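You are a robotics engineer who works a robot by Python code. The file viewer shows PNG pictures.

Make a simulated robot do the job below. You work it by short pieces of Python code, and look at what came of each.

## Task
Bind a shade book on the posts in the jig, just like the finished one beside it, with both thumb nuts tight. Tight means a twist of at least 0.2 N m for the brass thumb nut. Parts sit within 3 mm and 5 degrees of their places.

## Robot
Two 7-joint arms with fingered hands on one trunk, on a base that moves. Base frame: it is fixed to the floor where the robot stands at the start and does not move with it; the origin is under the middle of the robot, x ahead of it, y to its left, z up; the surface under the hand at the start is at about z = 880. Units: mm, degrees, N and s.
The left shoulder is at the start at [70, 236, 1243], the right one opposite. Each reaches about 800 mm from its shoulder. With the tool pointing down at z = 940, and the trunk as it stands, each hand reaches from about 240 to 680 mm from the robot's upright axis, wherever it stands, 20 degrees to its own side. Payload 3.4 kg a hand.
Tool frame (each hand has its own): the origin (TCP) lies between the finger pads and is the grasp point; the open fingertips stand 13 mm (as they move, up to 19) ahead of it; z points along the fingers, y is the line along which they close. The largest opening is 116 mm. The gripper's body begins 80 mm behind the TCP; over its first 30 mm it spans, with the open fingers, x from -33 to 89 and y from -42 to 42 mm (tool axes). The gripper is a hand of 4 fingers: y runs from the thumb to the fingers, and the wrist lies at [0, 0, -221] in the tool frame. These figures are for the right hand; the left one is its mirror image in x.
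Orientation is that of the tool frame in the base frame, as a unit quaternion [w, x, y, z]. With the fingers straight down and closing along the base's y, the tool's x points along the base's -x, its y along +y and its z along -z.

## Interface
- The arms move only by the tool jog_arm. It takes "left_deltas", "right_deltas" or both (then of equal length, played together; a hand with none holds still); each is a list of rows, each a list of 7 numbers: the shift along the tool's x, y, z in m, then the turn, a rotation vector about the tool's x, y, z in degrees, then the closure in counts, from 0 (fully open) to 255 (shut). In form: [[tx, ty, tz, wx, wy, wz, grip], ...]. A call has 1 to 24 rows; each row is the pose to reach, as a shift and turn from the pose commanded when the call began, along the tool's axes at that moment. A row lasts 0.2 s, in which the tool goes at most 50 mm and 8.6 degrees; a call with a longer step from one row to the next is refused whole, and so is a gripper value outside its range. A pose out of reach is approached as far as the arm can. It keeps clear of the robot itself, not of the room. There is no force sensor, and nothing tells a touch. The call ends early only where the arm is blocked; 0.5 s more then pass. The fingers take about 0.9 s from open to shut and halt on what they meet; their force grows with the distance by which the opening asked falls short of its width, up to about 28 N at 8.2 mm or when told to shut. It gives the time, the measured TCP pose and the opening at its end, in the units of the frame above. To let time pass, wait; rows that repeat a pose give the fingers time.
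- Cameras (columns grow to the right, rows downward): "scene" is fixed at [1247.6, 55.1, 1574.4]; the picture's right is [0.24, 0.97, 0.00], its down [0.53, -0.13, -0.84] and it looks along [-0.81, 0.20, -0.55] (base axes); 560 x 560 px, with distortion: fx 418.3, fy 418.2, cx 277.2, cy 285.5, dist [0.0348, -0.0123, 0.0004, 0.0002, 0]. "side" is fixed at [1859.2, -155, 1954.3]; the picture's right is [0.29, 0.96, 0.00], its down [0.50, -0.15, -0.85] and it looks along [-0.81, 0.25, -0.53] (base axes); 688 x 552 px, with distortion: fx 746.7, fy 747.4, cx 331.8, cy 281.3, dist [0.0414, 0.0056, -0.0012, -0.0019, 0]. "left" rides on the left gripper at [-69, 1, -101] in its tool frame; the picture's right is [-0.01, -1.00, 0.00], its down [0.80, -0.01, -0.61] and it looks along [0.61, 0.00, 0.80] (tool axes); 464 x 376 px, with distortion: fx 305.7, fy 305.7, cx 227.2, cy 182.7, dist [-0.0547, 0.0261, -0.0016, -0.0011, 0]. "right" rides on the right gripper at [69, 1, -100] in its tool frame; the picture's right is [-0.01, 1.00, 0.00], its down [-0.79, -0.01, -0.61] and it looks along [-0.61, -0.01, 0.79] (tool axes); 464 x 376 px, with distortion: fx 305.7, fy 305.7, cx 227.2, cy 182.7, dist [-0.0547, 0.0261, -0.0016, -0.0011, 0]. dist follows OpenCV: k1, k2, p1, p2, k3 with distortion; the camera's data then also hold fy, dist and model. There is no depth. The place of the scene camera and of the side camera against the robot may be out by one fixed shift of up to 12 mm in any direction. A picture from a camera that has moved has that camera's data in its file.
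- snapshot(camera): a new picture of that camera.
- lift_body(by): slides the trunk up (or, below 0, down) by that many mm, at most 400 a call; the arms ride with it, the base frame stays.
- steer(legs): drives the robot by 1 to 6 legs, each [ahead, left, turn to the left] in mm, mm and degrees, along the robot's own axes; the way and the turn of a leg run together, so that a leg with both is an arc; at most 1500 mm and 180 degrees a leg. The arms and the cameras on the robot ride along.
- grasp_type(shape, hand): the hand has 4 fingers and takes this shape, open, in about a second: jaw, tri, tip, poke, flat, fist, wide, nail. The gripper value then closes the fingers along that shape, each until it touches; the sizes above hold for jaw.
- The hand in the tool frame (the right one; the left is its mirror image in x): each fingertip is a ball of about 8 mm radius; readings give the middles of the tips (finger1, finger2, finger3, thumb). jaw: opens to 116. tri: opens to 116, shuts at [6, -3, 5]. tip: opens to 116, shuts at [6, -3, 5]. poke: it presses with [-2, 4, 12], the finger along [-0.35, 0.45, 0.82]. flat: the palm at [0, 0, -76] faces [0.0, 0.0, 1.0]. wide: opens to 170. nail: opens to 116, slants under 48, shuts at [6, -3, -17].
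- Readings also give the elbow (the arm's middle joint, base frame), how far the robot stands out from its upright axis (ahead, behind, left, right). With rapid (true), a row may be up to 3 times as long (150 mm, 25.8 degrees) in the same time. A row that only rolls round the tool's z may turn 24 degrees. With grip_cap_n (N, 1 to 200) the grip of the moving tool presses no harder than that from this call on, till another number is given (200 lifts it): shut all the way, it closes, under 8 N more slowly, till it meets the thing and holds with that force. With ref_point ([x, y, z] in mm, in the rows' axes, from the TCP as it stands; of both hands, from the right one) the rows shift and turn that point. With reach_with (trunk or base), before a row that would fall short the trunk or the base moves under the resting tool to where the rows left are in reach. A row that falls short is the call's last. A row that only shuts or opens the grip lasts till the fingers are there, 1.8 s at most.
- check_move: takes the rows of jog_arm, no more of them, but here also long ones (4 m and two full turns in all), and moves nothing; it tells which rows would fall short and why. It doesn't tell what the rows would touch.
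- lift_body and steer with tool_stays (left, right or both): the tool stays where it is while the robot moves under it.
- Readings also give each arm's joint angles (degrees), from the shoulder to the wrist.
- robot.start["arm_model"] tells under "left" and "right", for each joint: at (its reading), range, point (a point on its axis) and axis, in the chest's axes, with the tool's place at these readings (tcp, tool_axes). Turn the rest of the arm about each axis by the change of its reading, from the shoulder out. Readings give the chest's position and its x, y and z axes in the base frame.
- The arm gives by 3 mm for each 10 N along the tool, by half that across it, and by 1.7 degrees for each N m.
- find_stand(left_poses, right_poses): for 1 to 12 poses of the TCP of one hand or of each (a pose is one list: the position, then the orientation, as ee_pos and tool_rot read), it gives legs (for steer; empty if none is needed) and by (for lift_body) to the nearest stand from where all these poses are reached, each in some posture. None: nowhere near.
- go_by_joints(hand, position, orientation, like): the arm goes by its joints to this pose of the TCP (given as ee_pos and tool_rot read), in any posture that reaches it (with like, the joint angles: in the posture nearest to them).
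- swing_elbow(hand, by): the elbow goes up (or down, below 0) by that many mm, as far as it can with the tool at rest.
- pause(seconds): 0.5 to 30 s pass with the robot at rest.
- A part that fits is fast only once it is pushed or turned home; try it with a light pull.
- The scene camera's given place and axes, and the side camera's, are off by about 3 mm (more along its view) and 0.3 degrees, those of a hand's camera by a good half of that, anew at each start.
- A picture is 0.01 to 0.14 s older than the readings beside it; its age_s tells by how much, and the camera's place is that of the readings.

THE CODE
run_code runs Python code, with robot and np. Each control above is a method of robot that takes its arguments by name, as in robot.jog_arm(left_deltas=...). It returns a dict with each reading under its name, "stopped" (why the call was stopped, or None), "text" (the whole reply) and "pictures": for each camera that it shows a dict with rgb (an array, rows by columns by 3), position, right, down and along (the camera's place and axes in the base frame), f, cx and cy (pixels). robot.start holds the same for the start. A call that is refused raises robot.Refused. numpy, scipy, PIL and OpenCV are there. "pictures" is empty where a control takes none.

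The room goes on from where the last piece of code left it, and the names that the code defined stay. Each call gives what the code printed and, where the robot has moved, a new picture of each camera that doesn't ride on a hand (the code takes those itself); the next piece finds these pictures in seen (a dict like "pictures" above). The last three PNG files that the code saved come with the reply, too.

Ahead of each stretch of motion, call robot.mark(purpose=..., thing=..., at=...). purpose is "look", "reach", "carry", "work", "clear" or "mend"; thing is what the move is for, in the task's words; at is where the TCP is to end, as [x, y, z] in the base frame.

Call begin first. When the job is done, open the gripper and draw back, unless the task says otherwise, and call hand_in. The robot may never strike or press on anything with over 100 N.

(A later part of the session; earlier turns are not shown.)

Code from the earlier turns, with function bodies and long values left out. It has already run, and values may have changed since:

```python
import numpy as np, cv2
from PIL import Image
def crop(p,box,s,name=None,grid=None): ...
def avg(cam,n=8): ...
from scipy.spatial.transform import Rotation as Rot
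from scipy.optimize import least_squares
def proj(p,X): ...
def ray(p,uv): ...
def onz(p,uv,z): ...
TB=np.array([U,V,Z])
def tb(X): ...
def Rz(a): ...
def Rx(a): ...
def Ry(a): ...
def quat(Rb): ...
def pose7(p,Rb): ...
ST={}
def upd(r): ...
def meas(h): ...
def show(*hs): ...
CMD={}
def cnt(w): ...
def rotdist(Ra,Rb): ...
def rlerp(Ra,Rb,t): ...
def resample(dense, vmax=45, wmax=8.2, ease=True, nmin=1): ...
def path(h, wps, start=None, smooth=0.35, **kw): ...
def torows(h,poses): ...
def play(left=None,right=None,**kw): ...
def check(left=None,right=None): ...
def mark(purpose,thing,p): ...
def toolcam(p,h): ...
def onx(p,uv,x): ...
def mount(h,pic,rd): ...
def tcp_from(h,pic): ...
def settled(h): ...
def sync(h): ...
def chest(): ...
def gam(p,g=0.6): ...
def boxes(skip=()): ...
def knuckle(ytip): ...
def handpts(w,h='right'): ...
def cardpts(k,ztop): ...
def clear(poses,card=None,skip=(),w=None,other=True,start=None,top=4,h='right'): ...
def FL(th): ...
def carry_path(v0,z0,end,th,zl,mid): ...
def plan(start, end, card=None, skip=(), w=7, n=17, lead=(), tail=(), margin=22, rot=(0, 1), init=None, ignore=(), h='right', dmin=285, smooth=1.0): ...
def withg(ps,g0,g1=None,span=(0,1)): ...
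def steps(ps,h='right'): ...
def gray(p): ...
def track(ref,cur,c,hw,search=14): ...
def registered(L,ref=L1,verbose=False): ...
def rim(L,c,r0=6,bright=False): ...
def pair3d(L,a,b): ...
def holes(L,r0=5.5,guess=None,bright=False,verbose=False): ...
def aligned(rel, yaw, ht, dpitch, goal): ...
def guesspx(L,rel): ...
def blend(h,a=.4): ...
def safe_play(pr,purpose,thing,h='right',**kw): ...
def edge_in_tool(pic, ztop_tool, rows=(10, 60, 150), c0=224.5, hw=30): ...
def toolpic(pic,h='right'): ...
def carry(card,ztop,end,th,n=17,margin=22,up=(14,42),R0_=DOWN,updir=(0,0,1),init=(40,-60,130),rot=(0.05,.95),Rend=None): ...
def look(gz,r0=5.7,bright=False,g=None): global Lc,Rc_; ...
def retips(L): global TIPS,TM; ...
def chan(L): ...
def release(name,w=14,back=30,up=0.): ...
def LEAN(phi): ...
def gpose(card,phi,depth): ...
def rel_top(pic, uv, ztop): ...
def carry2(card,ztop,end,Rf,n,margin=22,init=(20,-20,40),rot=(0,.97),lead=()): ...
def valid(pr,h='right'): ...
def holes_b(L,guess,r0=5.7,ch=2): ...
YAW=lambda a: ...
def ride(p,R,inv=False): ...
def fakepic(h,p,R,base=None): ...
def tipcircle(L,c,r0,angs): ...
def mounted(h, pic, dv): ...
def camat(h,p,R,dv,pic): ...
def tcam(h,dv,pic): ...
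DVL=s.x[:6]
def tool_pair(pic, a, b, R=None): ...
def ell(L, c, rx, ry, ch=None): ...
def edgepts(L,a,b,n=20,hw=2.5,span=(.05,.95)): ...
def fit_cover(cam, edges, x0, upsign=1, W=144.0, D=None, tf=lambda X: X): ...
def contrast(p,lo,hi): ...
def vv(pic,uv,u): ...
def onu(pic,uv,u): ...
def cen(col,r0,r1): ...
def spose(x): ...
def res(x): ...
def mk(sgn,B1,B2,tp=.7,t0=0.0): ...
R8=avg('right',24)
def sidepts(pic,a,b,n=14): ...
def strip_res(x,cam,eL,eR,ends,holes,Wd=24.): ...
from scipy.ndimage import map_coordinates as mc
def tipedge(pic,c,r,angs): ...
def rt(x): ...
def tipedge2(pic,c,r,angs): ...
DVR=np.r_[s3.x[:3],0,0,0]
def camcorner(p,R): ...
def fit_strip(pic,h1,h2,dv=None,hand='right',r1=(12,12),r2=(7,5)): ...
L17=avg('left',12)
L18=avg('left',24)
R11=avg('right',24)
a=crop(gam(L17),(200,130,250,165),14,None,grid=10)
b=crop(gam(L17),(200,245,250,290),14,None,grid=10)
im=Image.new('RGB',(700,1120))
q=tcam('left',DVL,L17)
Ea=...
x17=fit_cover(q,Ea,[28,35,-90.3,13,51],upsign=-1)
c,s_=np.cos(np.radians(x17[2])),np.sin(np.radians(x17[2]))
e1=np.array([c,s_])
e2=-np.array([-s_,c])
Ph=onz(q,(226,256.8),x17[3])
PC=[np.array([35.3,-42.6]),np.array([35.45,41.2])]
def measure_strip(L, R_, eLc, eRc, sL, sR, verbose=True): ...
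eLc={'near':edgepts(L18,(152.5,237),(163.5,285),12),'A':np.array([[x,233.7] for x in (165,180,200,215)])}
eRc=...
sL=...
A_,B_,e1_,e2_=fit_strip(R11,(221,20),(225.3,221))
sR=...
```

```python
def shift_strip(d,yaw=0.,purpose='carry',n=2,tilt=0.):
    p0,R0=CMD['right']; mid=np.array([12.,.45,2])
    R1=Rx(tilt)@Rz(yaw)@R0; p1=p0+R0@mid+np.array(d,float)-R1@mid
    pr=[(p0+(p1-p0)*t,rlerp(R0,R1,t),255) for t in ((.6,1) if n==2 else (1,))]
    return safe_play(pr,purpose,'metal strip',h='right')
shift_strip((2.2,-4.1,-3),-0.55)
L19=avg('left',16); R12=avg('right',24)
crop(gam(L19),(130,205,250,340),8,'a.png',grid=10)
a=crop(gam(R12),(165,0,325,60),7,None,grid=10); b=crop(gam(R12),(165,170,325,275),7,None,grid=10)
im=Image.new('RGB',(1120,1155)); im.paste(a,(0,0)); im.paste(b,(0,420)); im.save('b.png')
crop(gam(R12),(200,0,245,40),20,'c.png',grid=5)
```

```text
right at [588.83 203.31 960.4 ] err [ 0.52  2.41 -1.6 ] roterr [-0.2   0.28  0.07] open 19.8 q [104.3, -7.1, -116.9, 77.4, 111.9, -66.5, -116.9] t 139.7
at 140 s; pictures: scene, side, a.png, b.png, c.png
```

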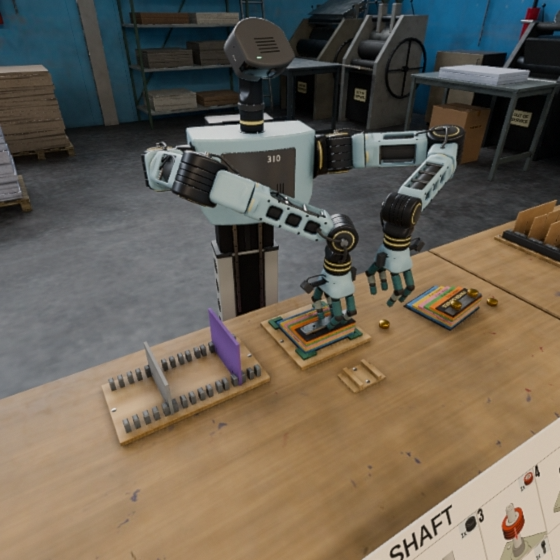

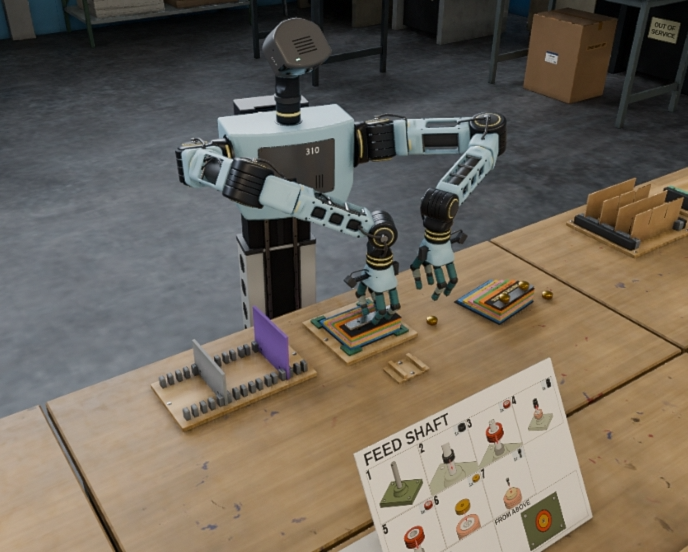

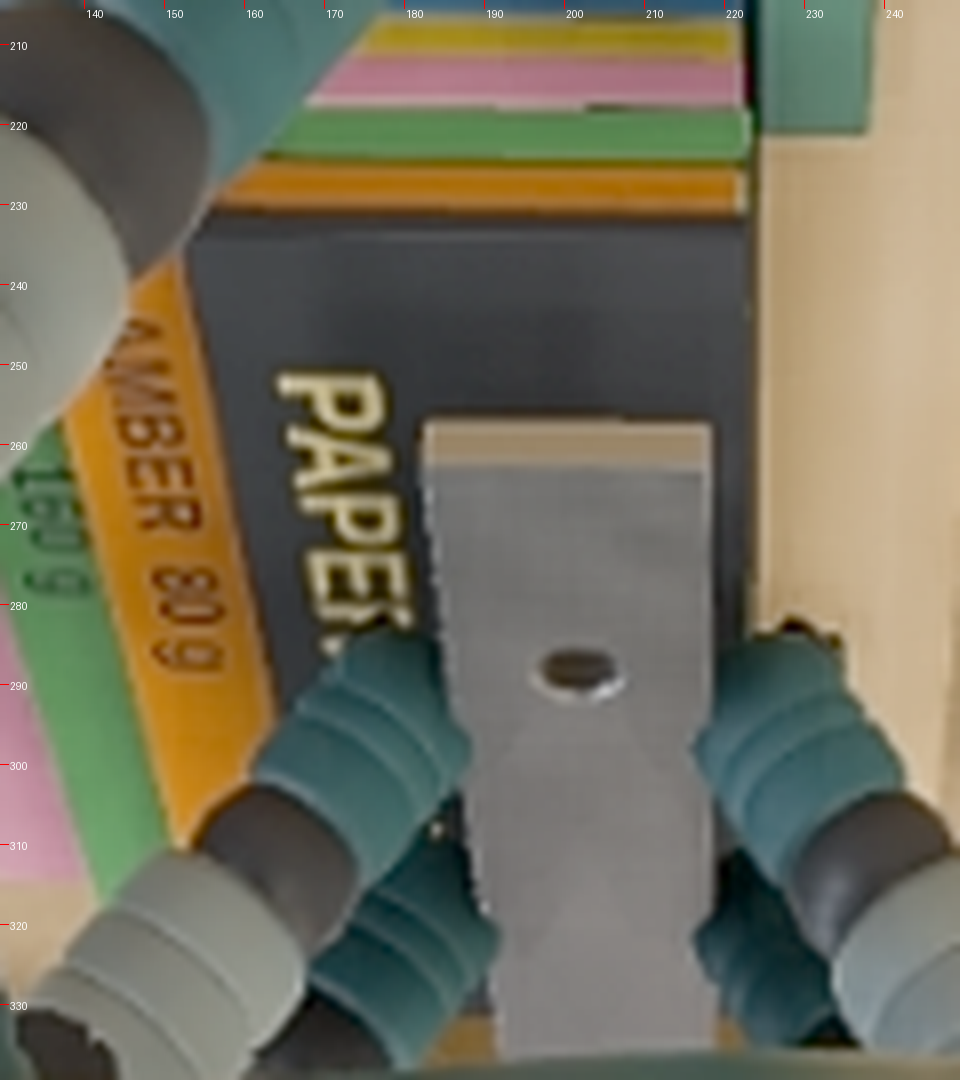

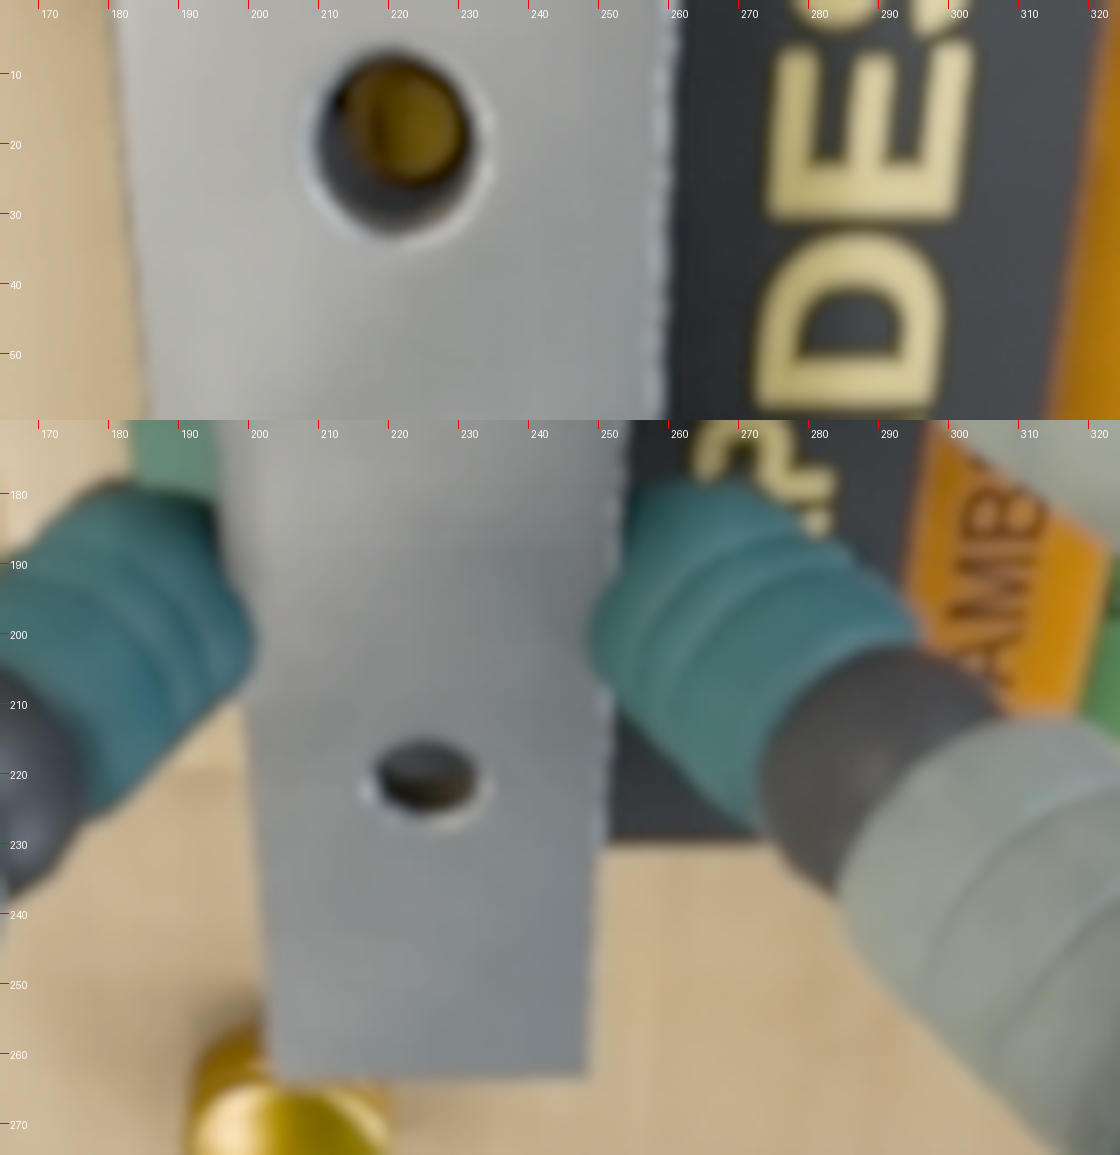

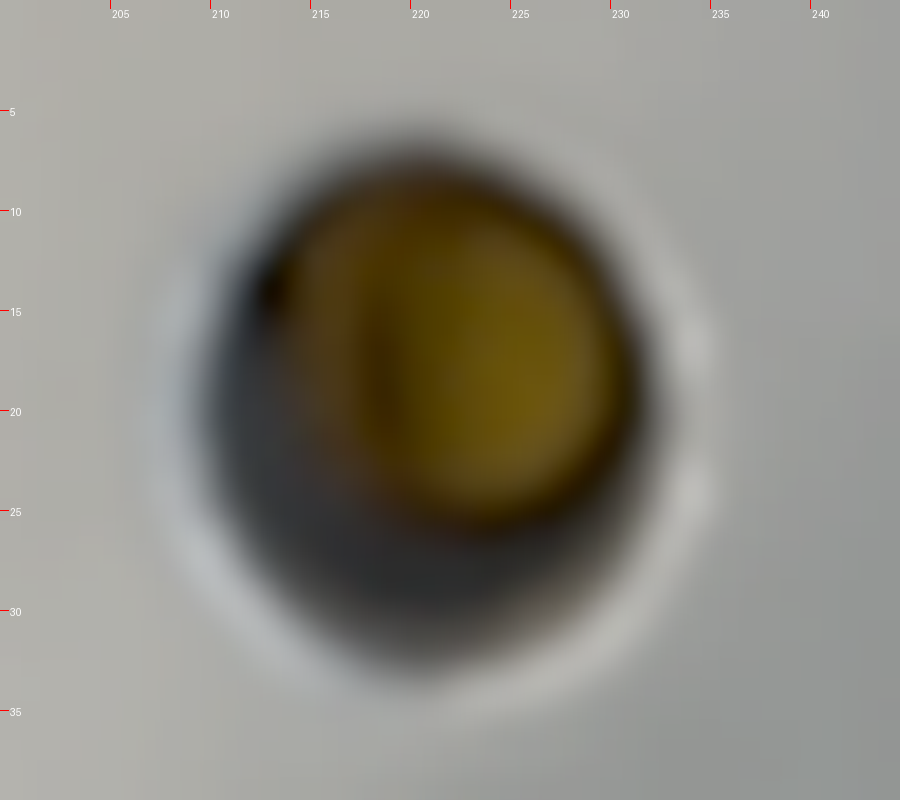

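```python
def remeasure(L,R_,dl,dr_near,rowA,endrow,h2L,verbose=True):
    eLc={'near':edgepts(L,(152.5,237),(163.5,285),12),'A':np.array([[x,233.7] for x in (165,180,200,215)])}
    eRc={'near':np.r_[edgepts(R_,(313.5+dr_near[0],2),(301+dr_near[0]*.95,90),14),edgepts(R_,(290.5+dr_near[1],168),(287.5+dr_near[1],187),4)],'A':np.r_[edgepts(R_,(254,rowA),(268,rowA),4)]}
    sL={'h2':[h2L],'end':np.array([[x+dl,endrow] for x in (180,195,210)]),'far':np.r_[edgepts(L,(213+dl,endrow+2),(214+dl,282),6)],'near':edgepts(L,(176+dl,endrow+2),(178.5+dl,280),5)}
    A_,B_,e1_,e2_=fit_strip(R_,(221,20),(225.3,221))
    sR={'h1':[e1_[:2]],'h2':[e2_[:2]],'end':edgepts(R_,(222,263.8),(246,263.2),6),'near':np.r_[edgepts(R_,(261,2),(257.5,95),10),edgepts(R_,(250.3,234),(248.3,260),6)]}
    if verbose:
        for nm,E_ in (('eLc',eLc),('eRc',eRc),('sL',sL),('sR',sR)): print(nm,{k:np.round(np.array(v)[[0,-1]],1).tolist() for k,v in E_.items()})
    return measure_strip(L,R_,eLc,eRc,sL,sR)
d,x=remeasure(L19,R12,5.3,(9.5,7),230,262.7,(201.7,288.6))
qR=tcam('right',DVR,R12)
for z in (8.5,10): print(onz(qR,(223.3,15.3),z))
# post 2 as the left camera saw it relative to the cover: predicted pixel, and the hole's
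```

```text
holes px [221.08  20.06  11.66  13.25] [225.38 220.63   7.42   5.38]
level fit [54.05  0.28  0.47] [-29.95   0.63   0.47]
eLc {'near': [[152.5, 239.5], [161.7, 282.9]], 'A': [[165.0, 233.7], [215.0, 233.7]]}
eRc {'near': [[321.5, 6.3], [294.6, 186.0]], 'A': [[254.7, 230.4], [267.3, 230.3]]}
sL {'h2': [[201.7, 288.6], [201.7, 288.6]], 'end': [[185.3, 262.7], [215.3, 262.7]], 'far': [[218.5, 265.6], [218.5, 281.2]], 'near': [[182.3, 265.3], [184.2, 279.1]]}
sR {'h1': [[221.1, 20.1], [221.1, 20.1]], 'h2': [[225.4, 220.6], [225.4, 220.6]], 'end': [[223.2, 263.8], [244.8, 263.6]], 'near': [[261.4, 6.7], [248.6, 258.7]]}
rms 0.15 
cover [10.28 36.93 24.77  0.03 -0.19 -0.25] 
strip [11.78  0.4   1.3  -0.95 -1.34 -0.12] Lshift [ 3.26 -0.5  -4.01 24.15]
hole minus tip (u,v,z) [ 1.07 -0.89  4.12]  tip in tool [52.78  1.45 10.39] px [225.19  18.97]
hole minus tip (u,v,z) [ 1.11 -0.71  5.8 ]  tip in tool [-31.02   1.66  10.11] px [227.59 208.39]
[54.15  0.87  8.5 ]
[53.93  0.85 10.  ]
at 140 s; pictures: none, as the robot has not moved
```

```python
shift_strip((-0.6,0,-3.2),0)
def look_strip():
    global L19,R12
    L19=avg('left',12); R12=avg('right',16)
    a=crop(gam(R12),(200,0,245,40),14,None,grid=5); b=crop(gam(R12),(205,203,250,238),14,None,grid=5); c=crop(gam(L19),(175,250,230,305),14,None,grid=5)
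    im=Image.new('RGB',(1400,1050)); im.paste(a,(0,0)); im.paste(b,(0,560)); im.paste(c,(630,0)); im.save('a.png')
    fit_strip(R12,(221,20),(225.3,221)); print(ST['right_fingertips'])
look_strip()
```

```text
right at [589.2  203.82 955.3 ] err [ 1.48  2.93 -3.5 ] roterr [-0.2   0.28  0.07] open 19.8 q [104.0, -7.0, -117.2, 77.6, 111.5, -66.2, -116.7] t 140.3
holes px [221.16  19.93  11.65  13.37] [225.4  220.74   7.38   5.29]
level fit [54.11  0.31  0.34] [-29.89   0.65   0.34]
[[18.7, 16.7, 4.8], [-18.6, 16.7, 5.3], [-18.9, -16.7, 5.2], [19.0, -18.1, 3.4]]
at 140 s; pictures: scene, side, a.png
```

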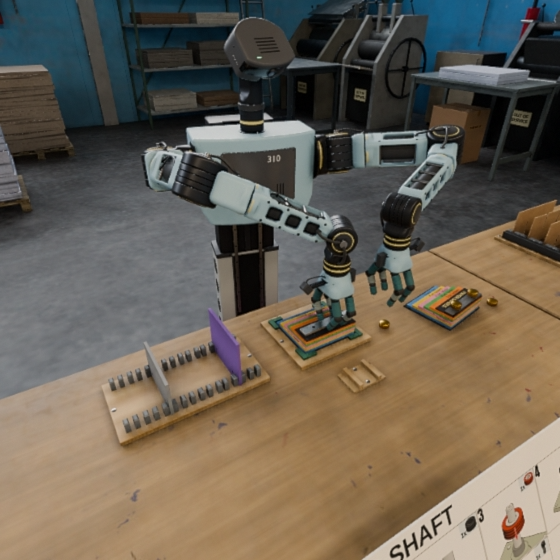

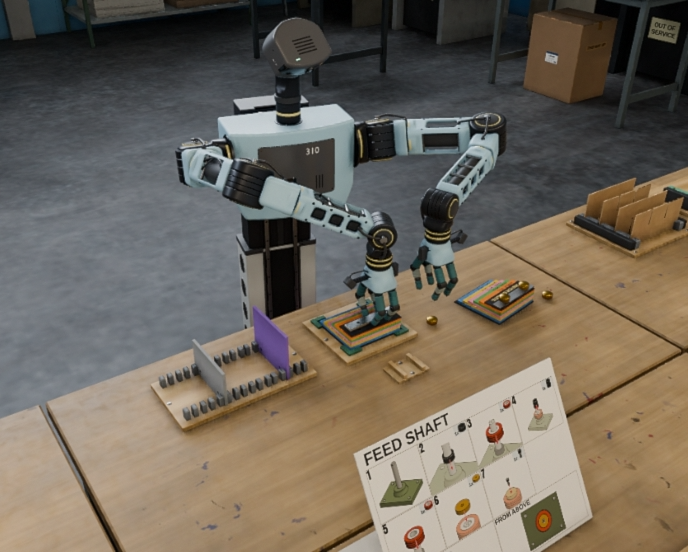

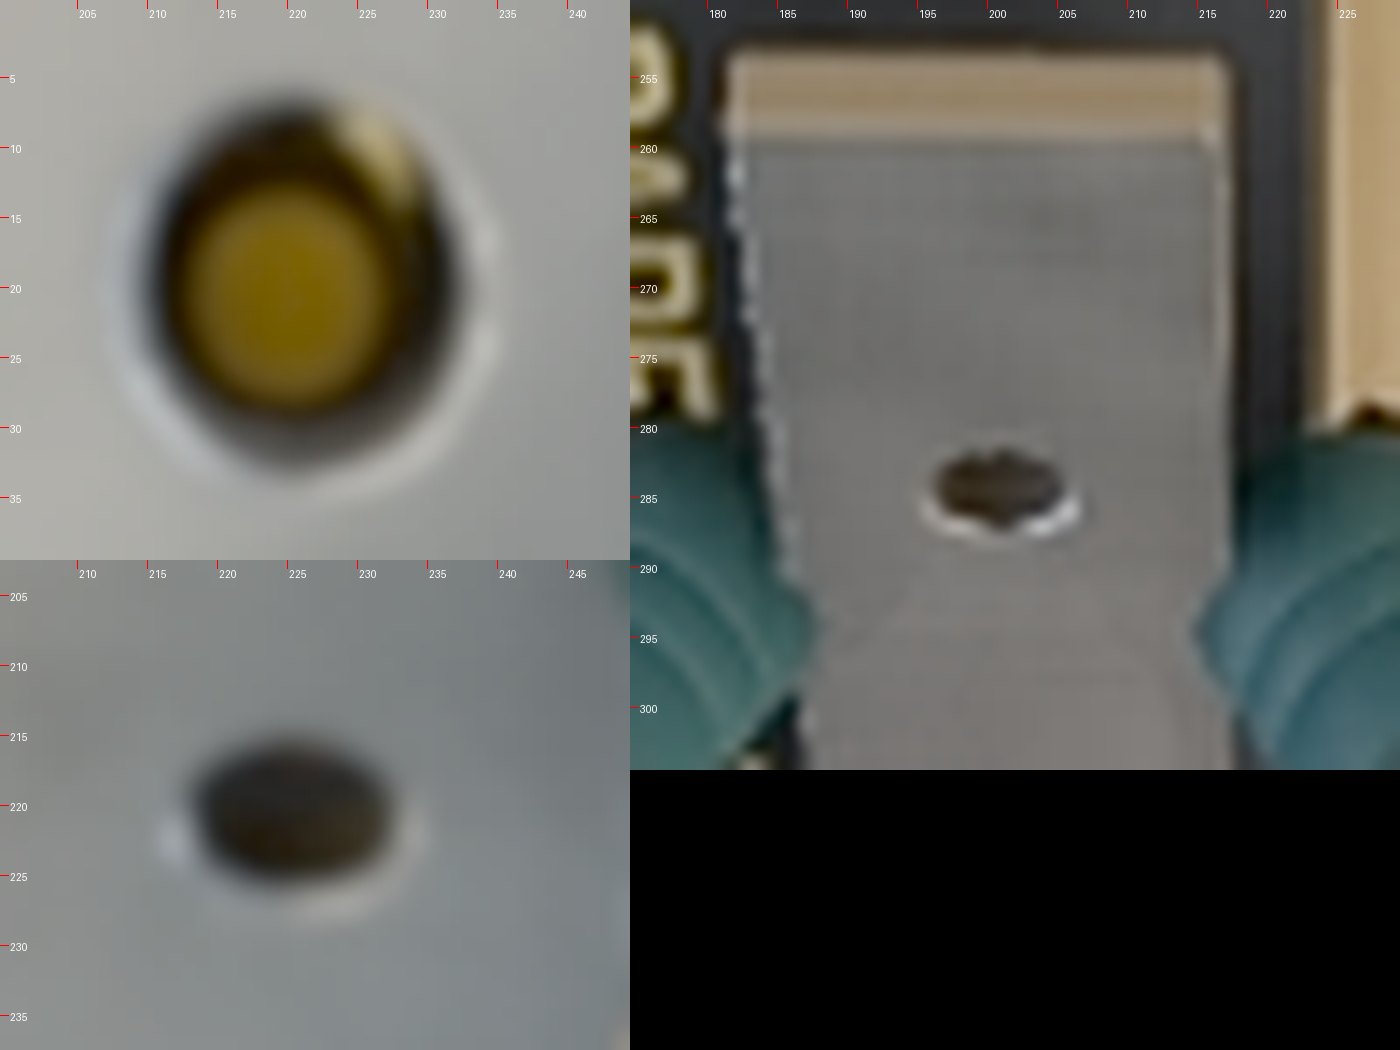

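```python
def topface(pic,c,r=(7,8)):
    g=pic['rgb'][...,0].astype(np.float32); g=255*(g/255)**.6; v=np.r_[c,r].astype(float)
    for it in range(3):
        pts=[]
        for a in np.linspace(0,2*np.pi,48,endpoint=False):
            d=np.array([v[2]*np.cos(a),v[3]*np.sin(a)]); n=np.linalg.norm(d); d/=n; rr=np.arange(n-1.8,n+1.8,.1)
            pr_=mc(g,[v[1]+rr*d[1],v[0]+rr*d[0]],order=3); pts.append(v[:2]+rr[np.gradient(pr_).argmin()]*d)
        pts=np.array(pts); v=least_squares(lambda w:(np.sqrt((((pts-w[:2])/w[2:])**2).sum(1))-1)*w[2:].mean(),v,loss='soft_l1',f_scale=.2).x
    return v
tf_=topface(R12,(220,20.5)); print(tf_)
for z in (4,6): print(onz(qR,tf_[:2],z))
print(np.round(R12['rgb'][226:238,256:266].mean((1,2)),0))
d,x=remeasure(L19,R12,4.2,(10,7.3),233,259.3,(200.9,284.7))
```

```text
[219.86  20.56   6.99   7.51]
[53.35 -0.17  4.  ]
[53.02 -0.22  6.  ]
[ 19.  20.  20.  22.  23.  24.  25.  24.  31.  59.  96. 120.]
holes px [221.16  19.93  11.65  13.37] [225.4  220.74   7.38   5.29]
level fit [54.11  0.31  0.34] [-29.89   0.65   0.34]
eLc {'near': [[152.5, 239.5], [161.7, 282.9]], 'A': [[165.0, 233.7], [215.0, 233.7]]}
eRc {'near': [[321.6, 6.2], [294.7, 186.0]], 'A': [[254.7, 234.8], [267.3, 234.7]]}
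sL {'h2': [[200.9, 284.7], [200.9, 284.7]], 'end': [[184.2, 259.3], [214.2, 259.3]], 'far': [[217.5, 262.3], [217.4, 281.0]], 'near': [[181.5, 262.1], [183.6, 278.9]]}
sR {'h1': [[221.2, 19.9], [221.2, 19.9]], 'h2': [[225.4, 220.7], [225.4, 220.7]], 'end': [[223.2, 264.4], [244.8, 263.6]], 'near': [[261.4, 6.7], [248.6, 258.7]]}
rms 0.13 
cover [ 9.9  36.12 21.61 -0.01 -0.19 -0.32] 
strip [11.65  0.42  1.98 -0.74 -1.92 -0.14] Lshift [ 2.6   0.38 -4.51 24.33]
hole minus tip (u,v,z) [ 0.2  -1.14 -0.13]  tip in tool [52.35  0.58  7.26] px [222.45  22.14]
hole minus tip (u,v,z) [ 0.33 -0.98  2.41]  tip in tool [-31.45   0.9    6.98] px [226.03 213.4 ]
at 140 s; pictures: none, as the robot has not moved
```

```python
p0,R0=CMD['right']
pr=[(p0+[.4,1.0,-.3],R0,255),(p0+[.4,1.0,-2.5],R0,255)]
safe_play(pr,'carry','metal strip',h='right')
look_strip()
tf_=topface(R12,(221,20)); print(tf_,onz(qR,tf_[:2],4))
```

```text
right at [588.03 202.4  954.6 ] err [-0.08  0.5  -1.7 ] roterr [-0.2   0.28  0.07] open 19.8 q [103.7, -7.2, -117.2, 77.4, 111.3, -66.1, -116.7] t 141.1
holes px [221.13  20.01  11.65  13.31] [225.36 220.65   7.37   5.4 ]
level fit [54.07  0.3   0.44] [-29.93   0.62   0.44]
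[[18.7, 16.7, 4.8], [-18.6, 16.7, 5.3], [-18.9, -16.7, 5.2], [19.0, -18.1, 3.4]]
[220.15  19.04   7.37   7.68] [53.77 -0.07  4.  ]
at 141 s; pictures: scene, side, a.png
```

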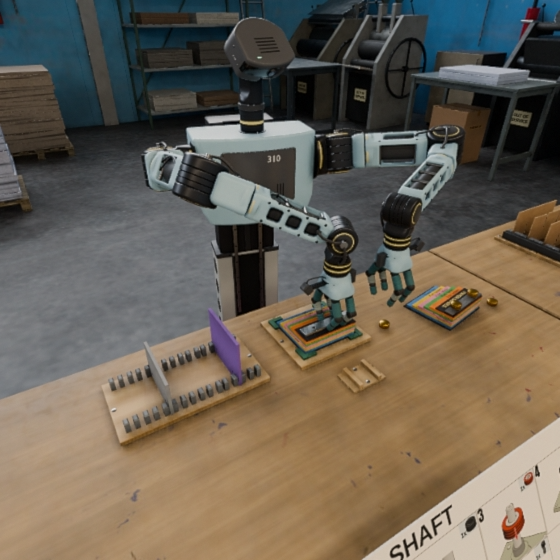

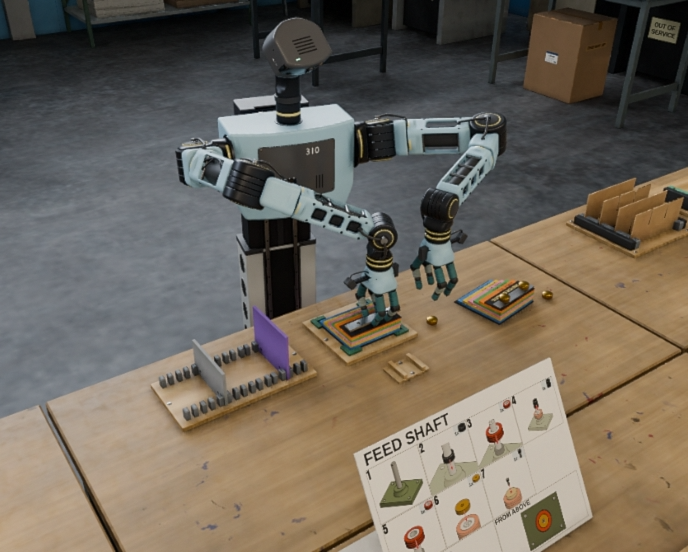

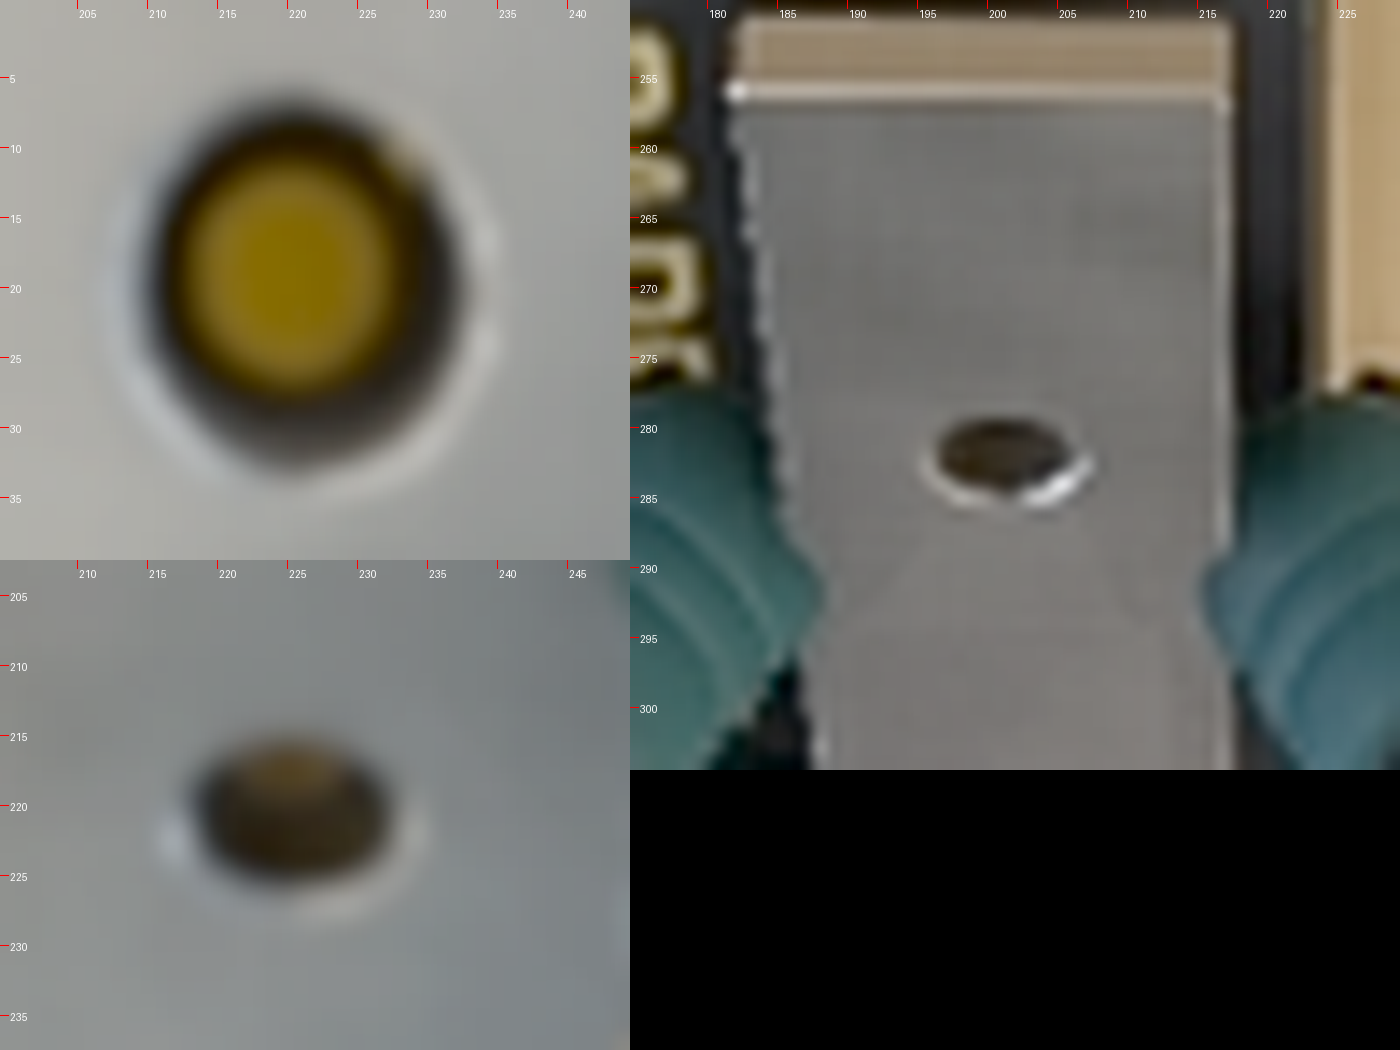

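```python
p0,R0=CMD['right']
pr=[(p0+[.25,.3,-2.5],R0,255)]
safe_play(pr,'carry','metal strip',h='right')
look_strip()
tf_=topface(R12,(221,20)); print(tf_,onz(qR,tf_[:2],2))
```

```text
right at [589.51 203.83 951.5 ] err [ 1.15  1.63 -2.3 ] roterr [-0.2   0.28  0.07] open 19.8 q [103.4, -7.2, -117.4, 77.0, 111.2, -66.0, -116.9] t 141.8
holes px [221.15  19.97  11.88  13.22] [225.5  220.72   7.45   5.32]
level fit [54.09  0.31  0.37] [-29.91   0.69   0.37]
[[18.7, 16.7, 4.8], [-18.6, 16.7, 5.3], [-18.9, -16.7, 5.2], [19.0, -18.1, 3.4]]
[222.11  19.81   9.07   9.62] [53.87  0.57  2.  ]
at 142 s; pictures: scene, side, a.png
```

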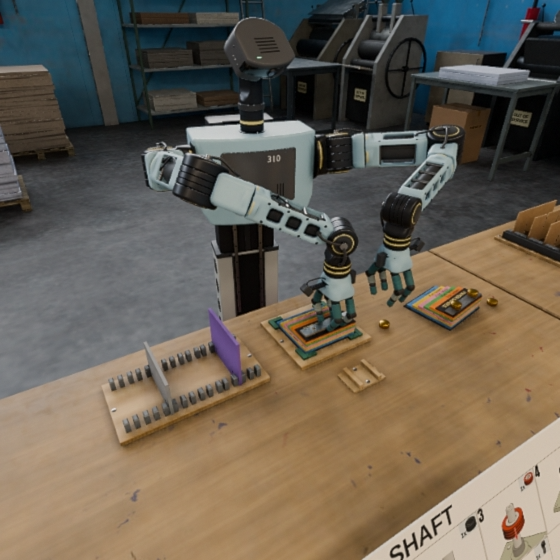

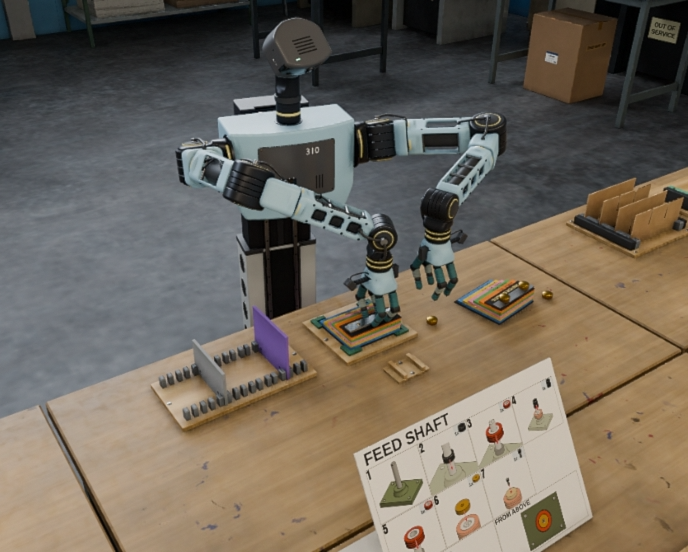

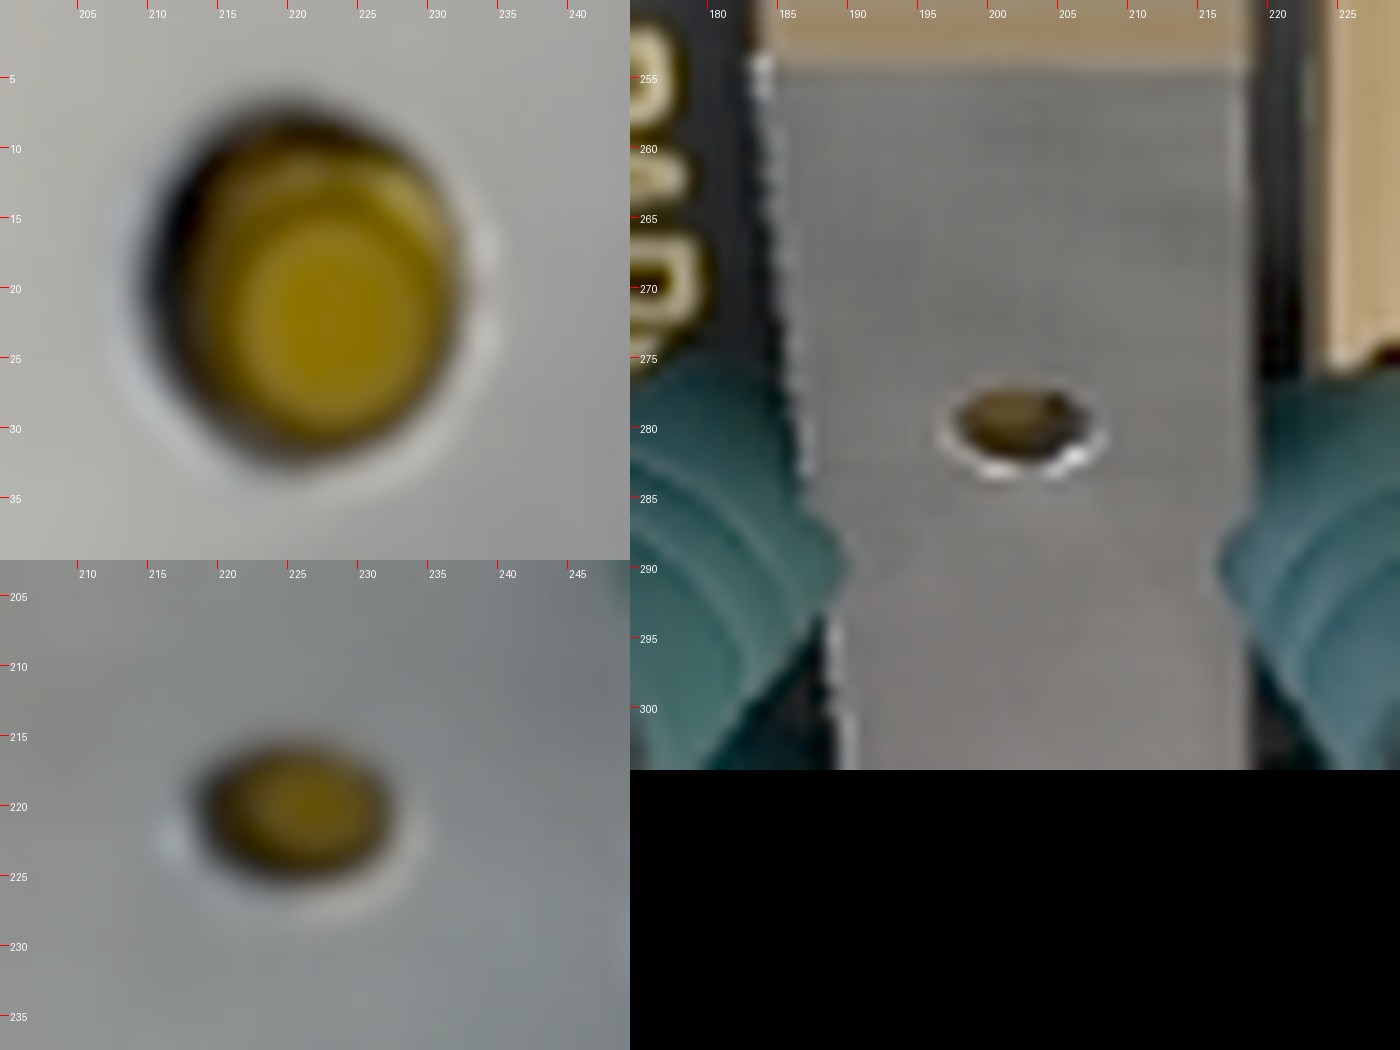

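```python
p0,R0=CMD['right']
p1=p0+[-.4,.3,-2.0]
mark('carry','metal strip',p1)
play(right=[(p1,R0,255),(p1,R0,cnt(24)),(p1,R0,cnt(31))])
L19=avg('left',12); R12=avg('right',16)
crop(gam(L19),(130,205,250,340),7,'a.png',grid=10); crop(gam(R12),(0,0,464,376),2,'b.png',grid=20)
```

```text
right at [588.2  203.29 950.  ] err [ 0.23  0.79 -1.8 ] roterr [-0.2   0.28  0.07] open 30.0 q [103.2, -7.3, -117.5, 77.1, 111.0, -65.8, -116.6] t 143.1
at 143 s; pictures: scene, side, a.png, b.png
```

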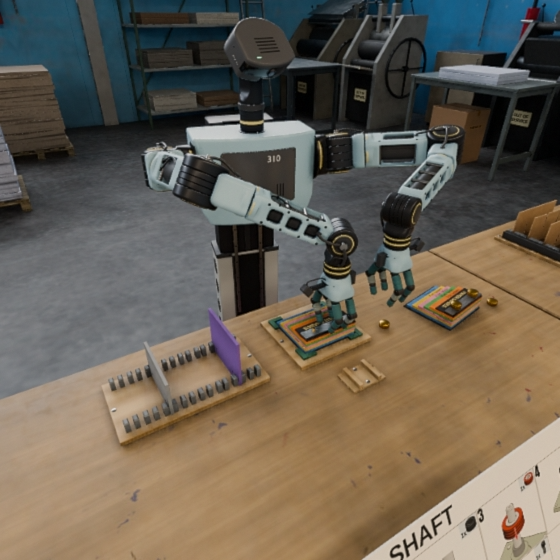

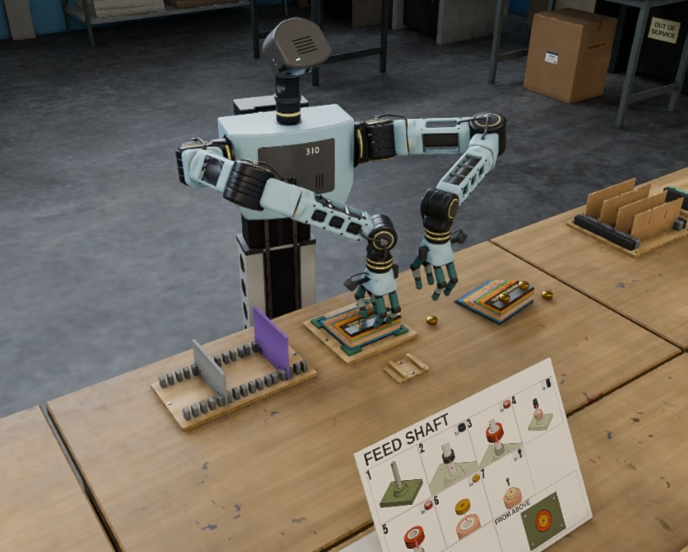

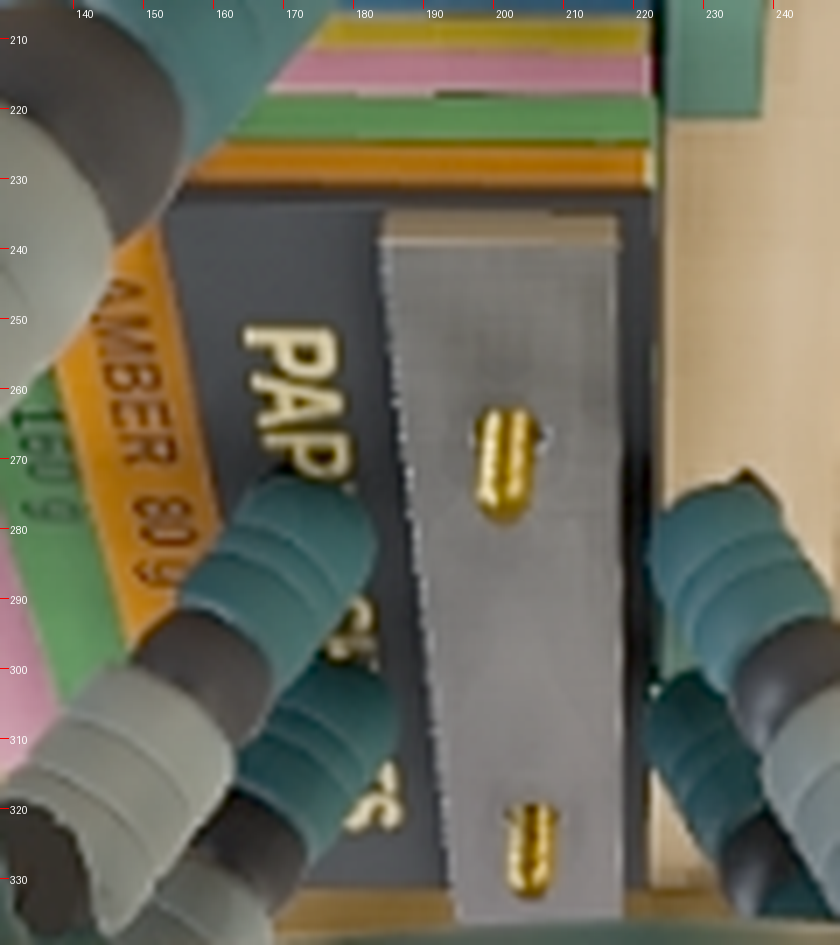

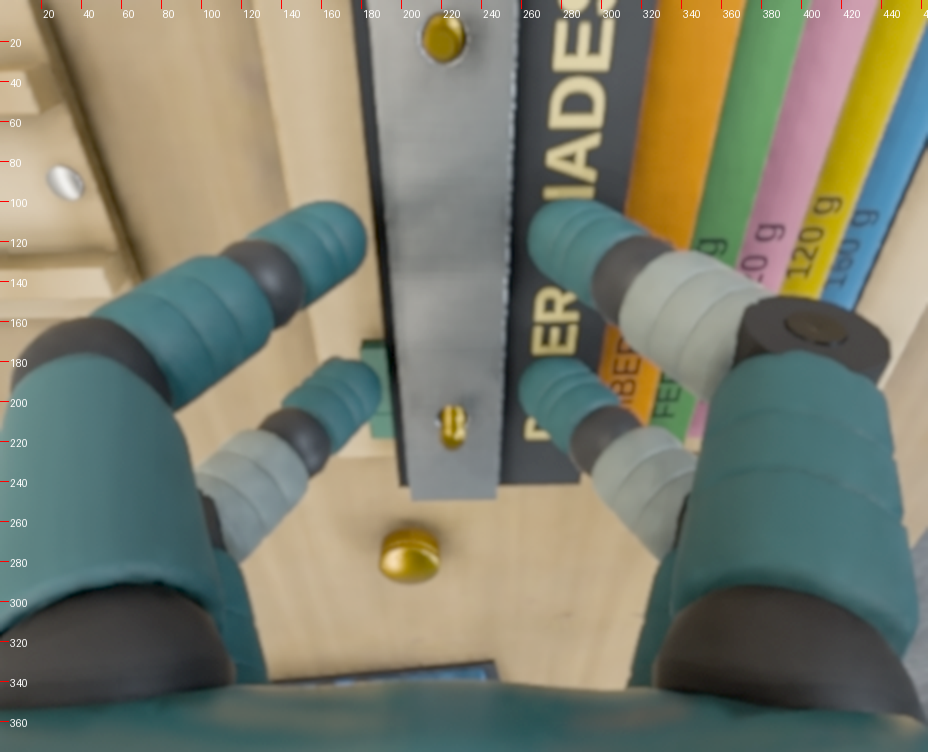

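```python
L20=avg('left',24); R13=avg('right',24); S=avg('scene',24); D=avg('side',24)
a=crop(gam(L20),(200,50,262,112),12,None,grid=10); b=crop(gam(R13),(175,247,237,309),12,None,grid=10)
im=Image.new('RGB',(1488,744)); im.paste(a,(0,0)); im.paste(b,(744,0)); im.save('a.png')
a=crop(gam(S),(370,275,510,335),10,None,grid=10); b=crop(gam(D),(420,270,560,330),10,None,grid=10)
im=Image.new('RGB',(1400,1200)); im.paste(a,(0,0)); im.paste(b,(0,600)); im.save('b.png')
crop(gam(R8),(200,300,260,335),16,'c.png',grid=10)
```

```text
at 143 s; pictures: a.png, b.png, c.png
```

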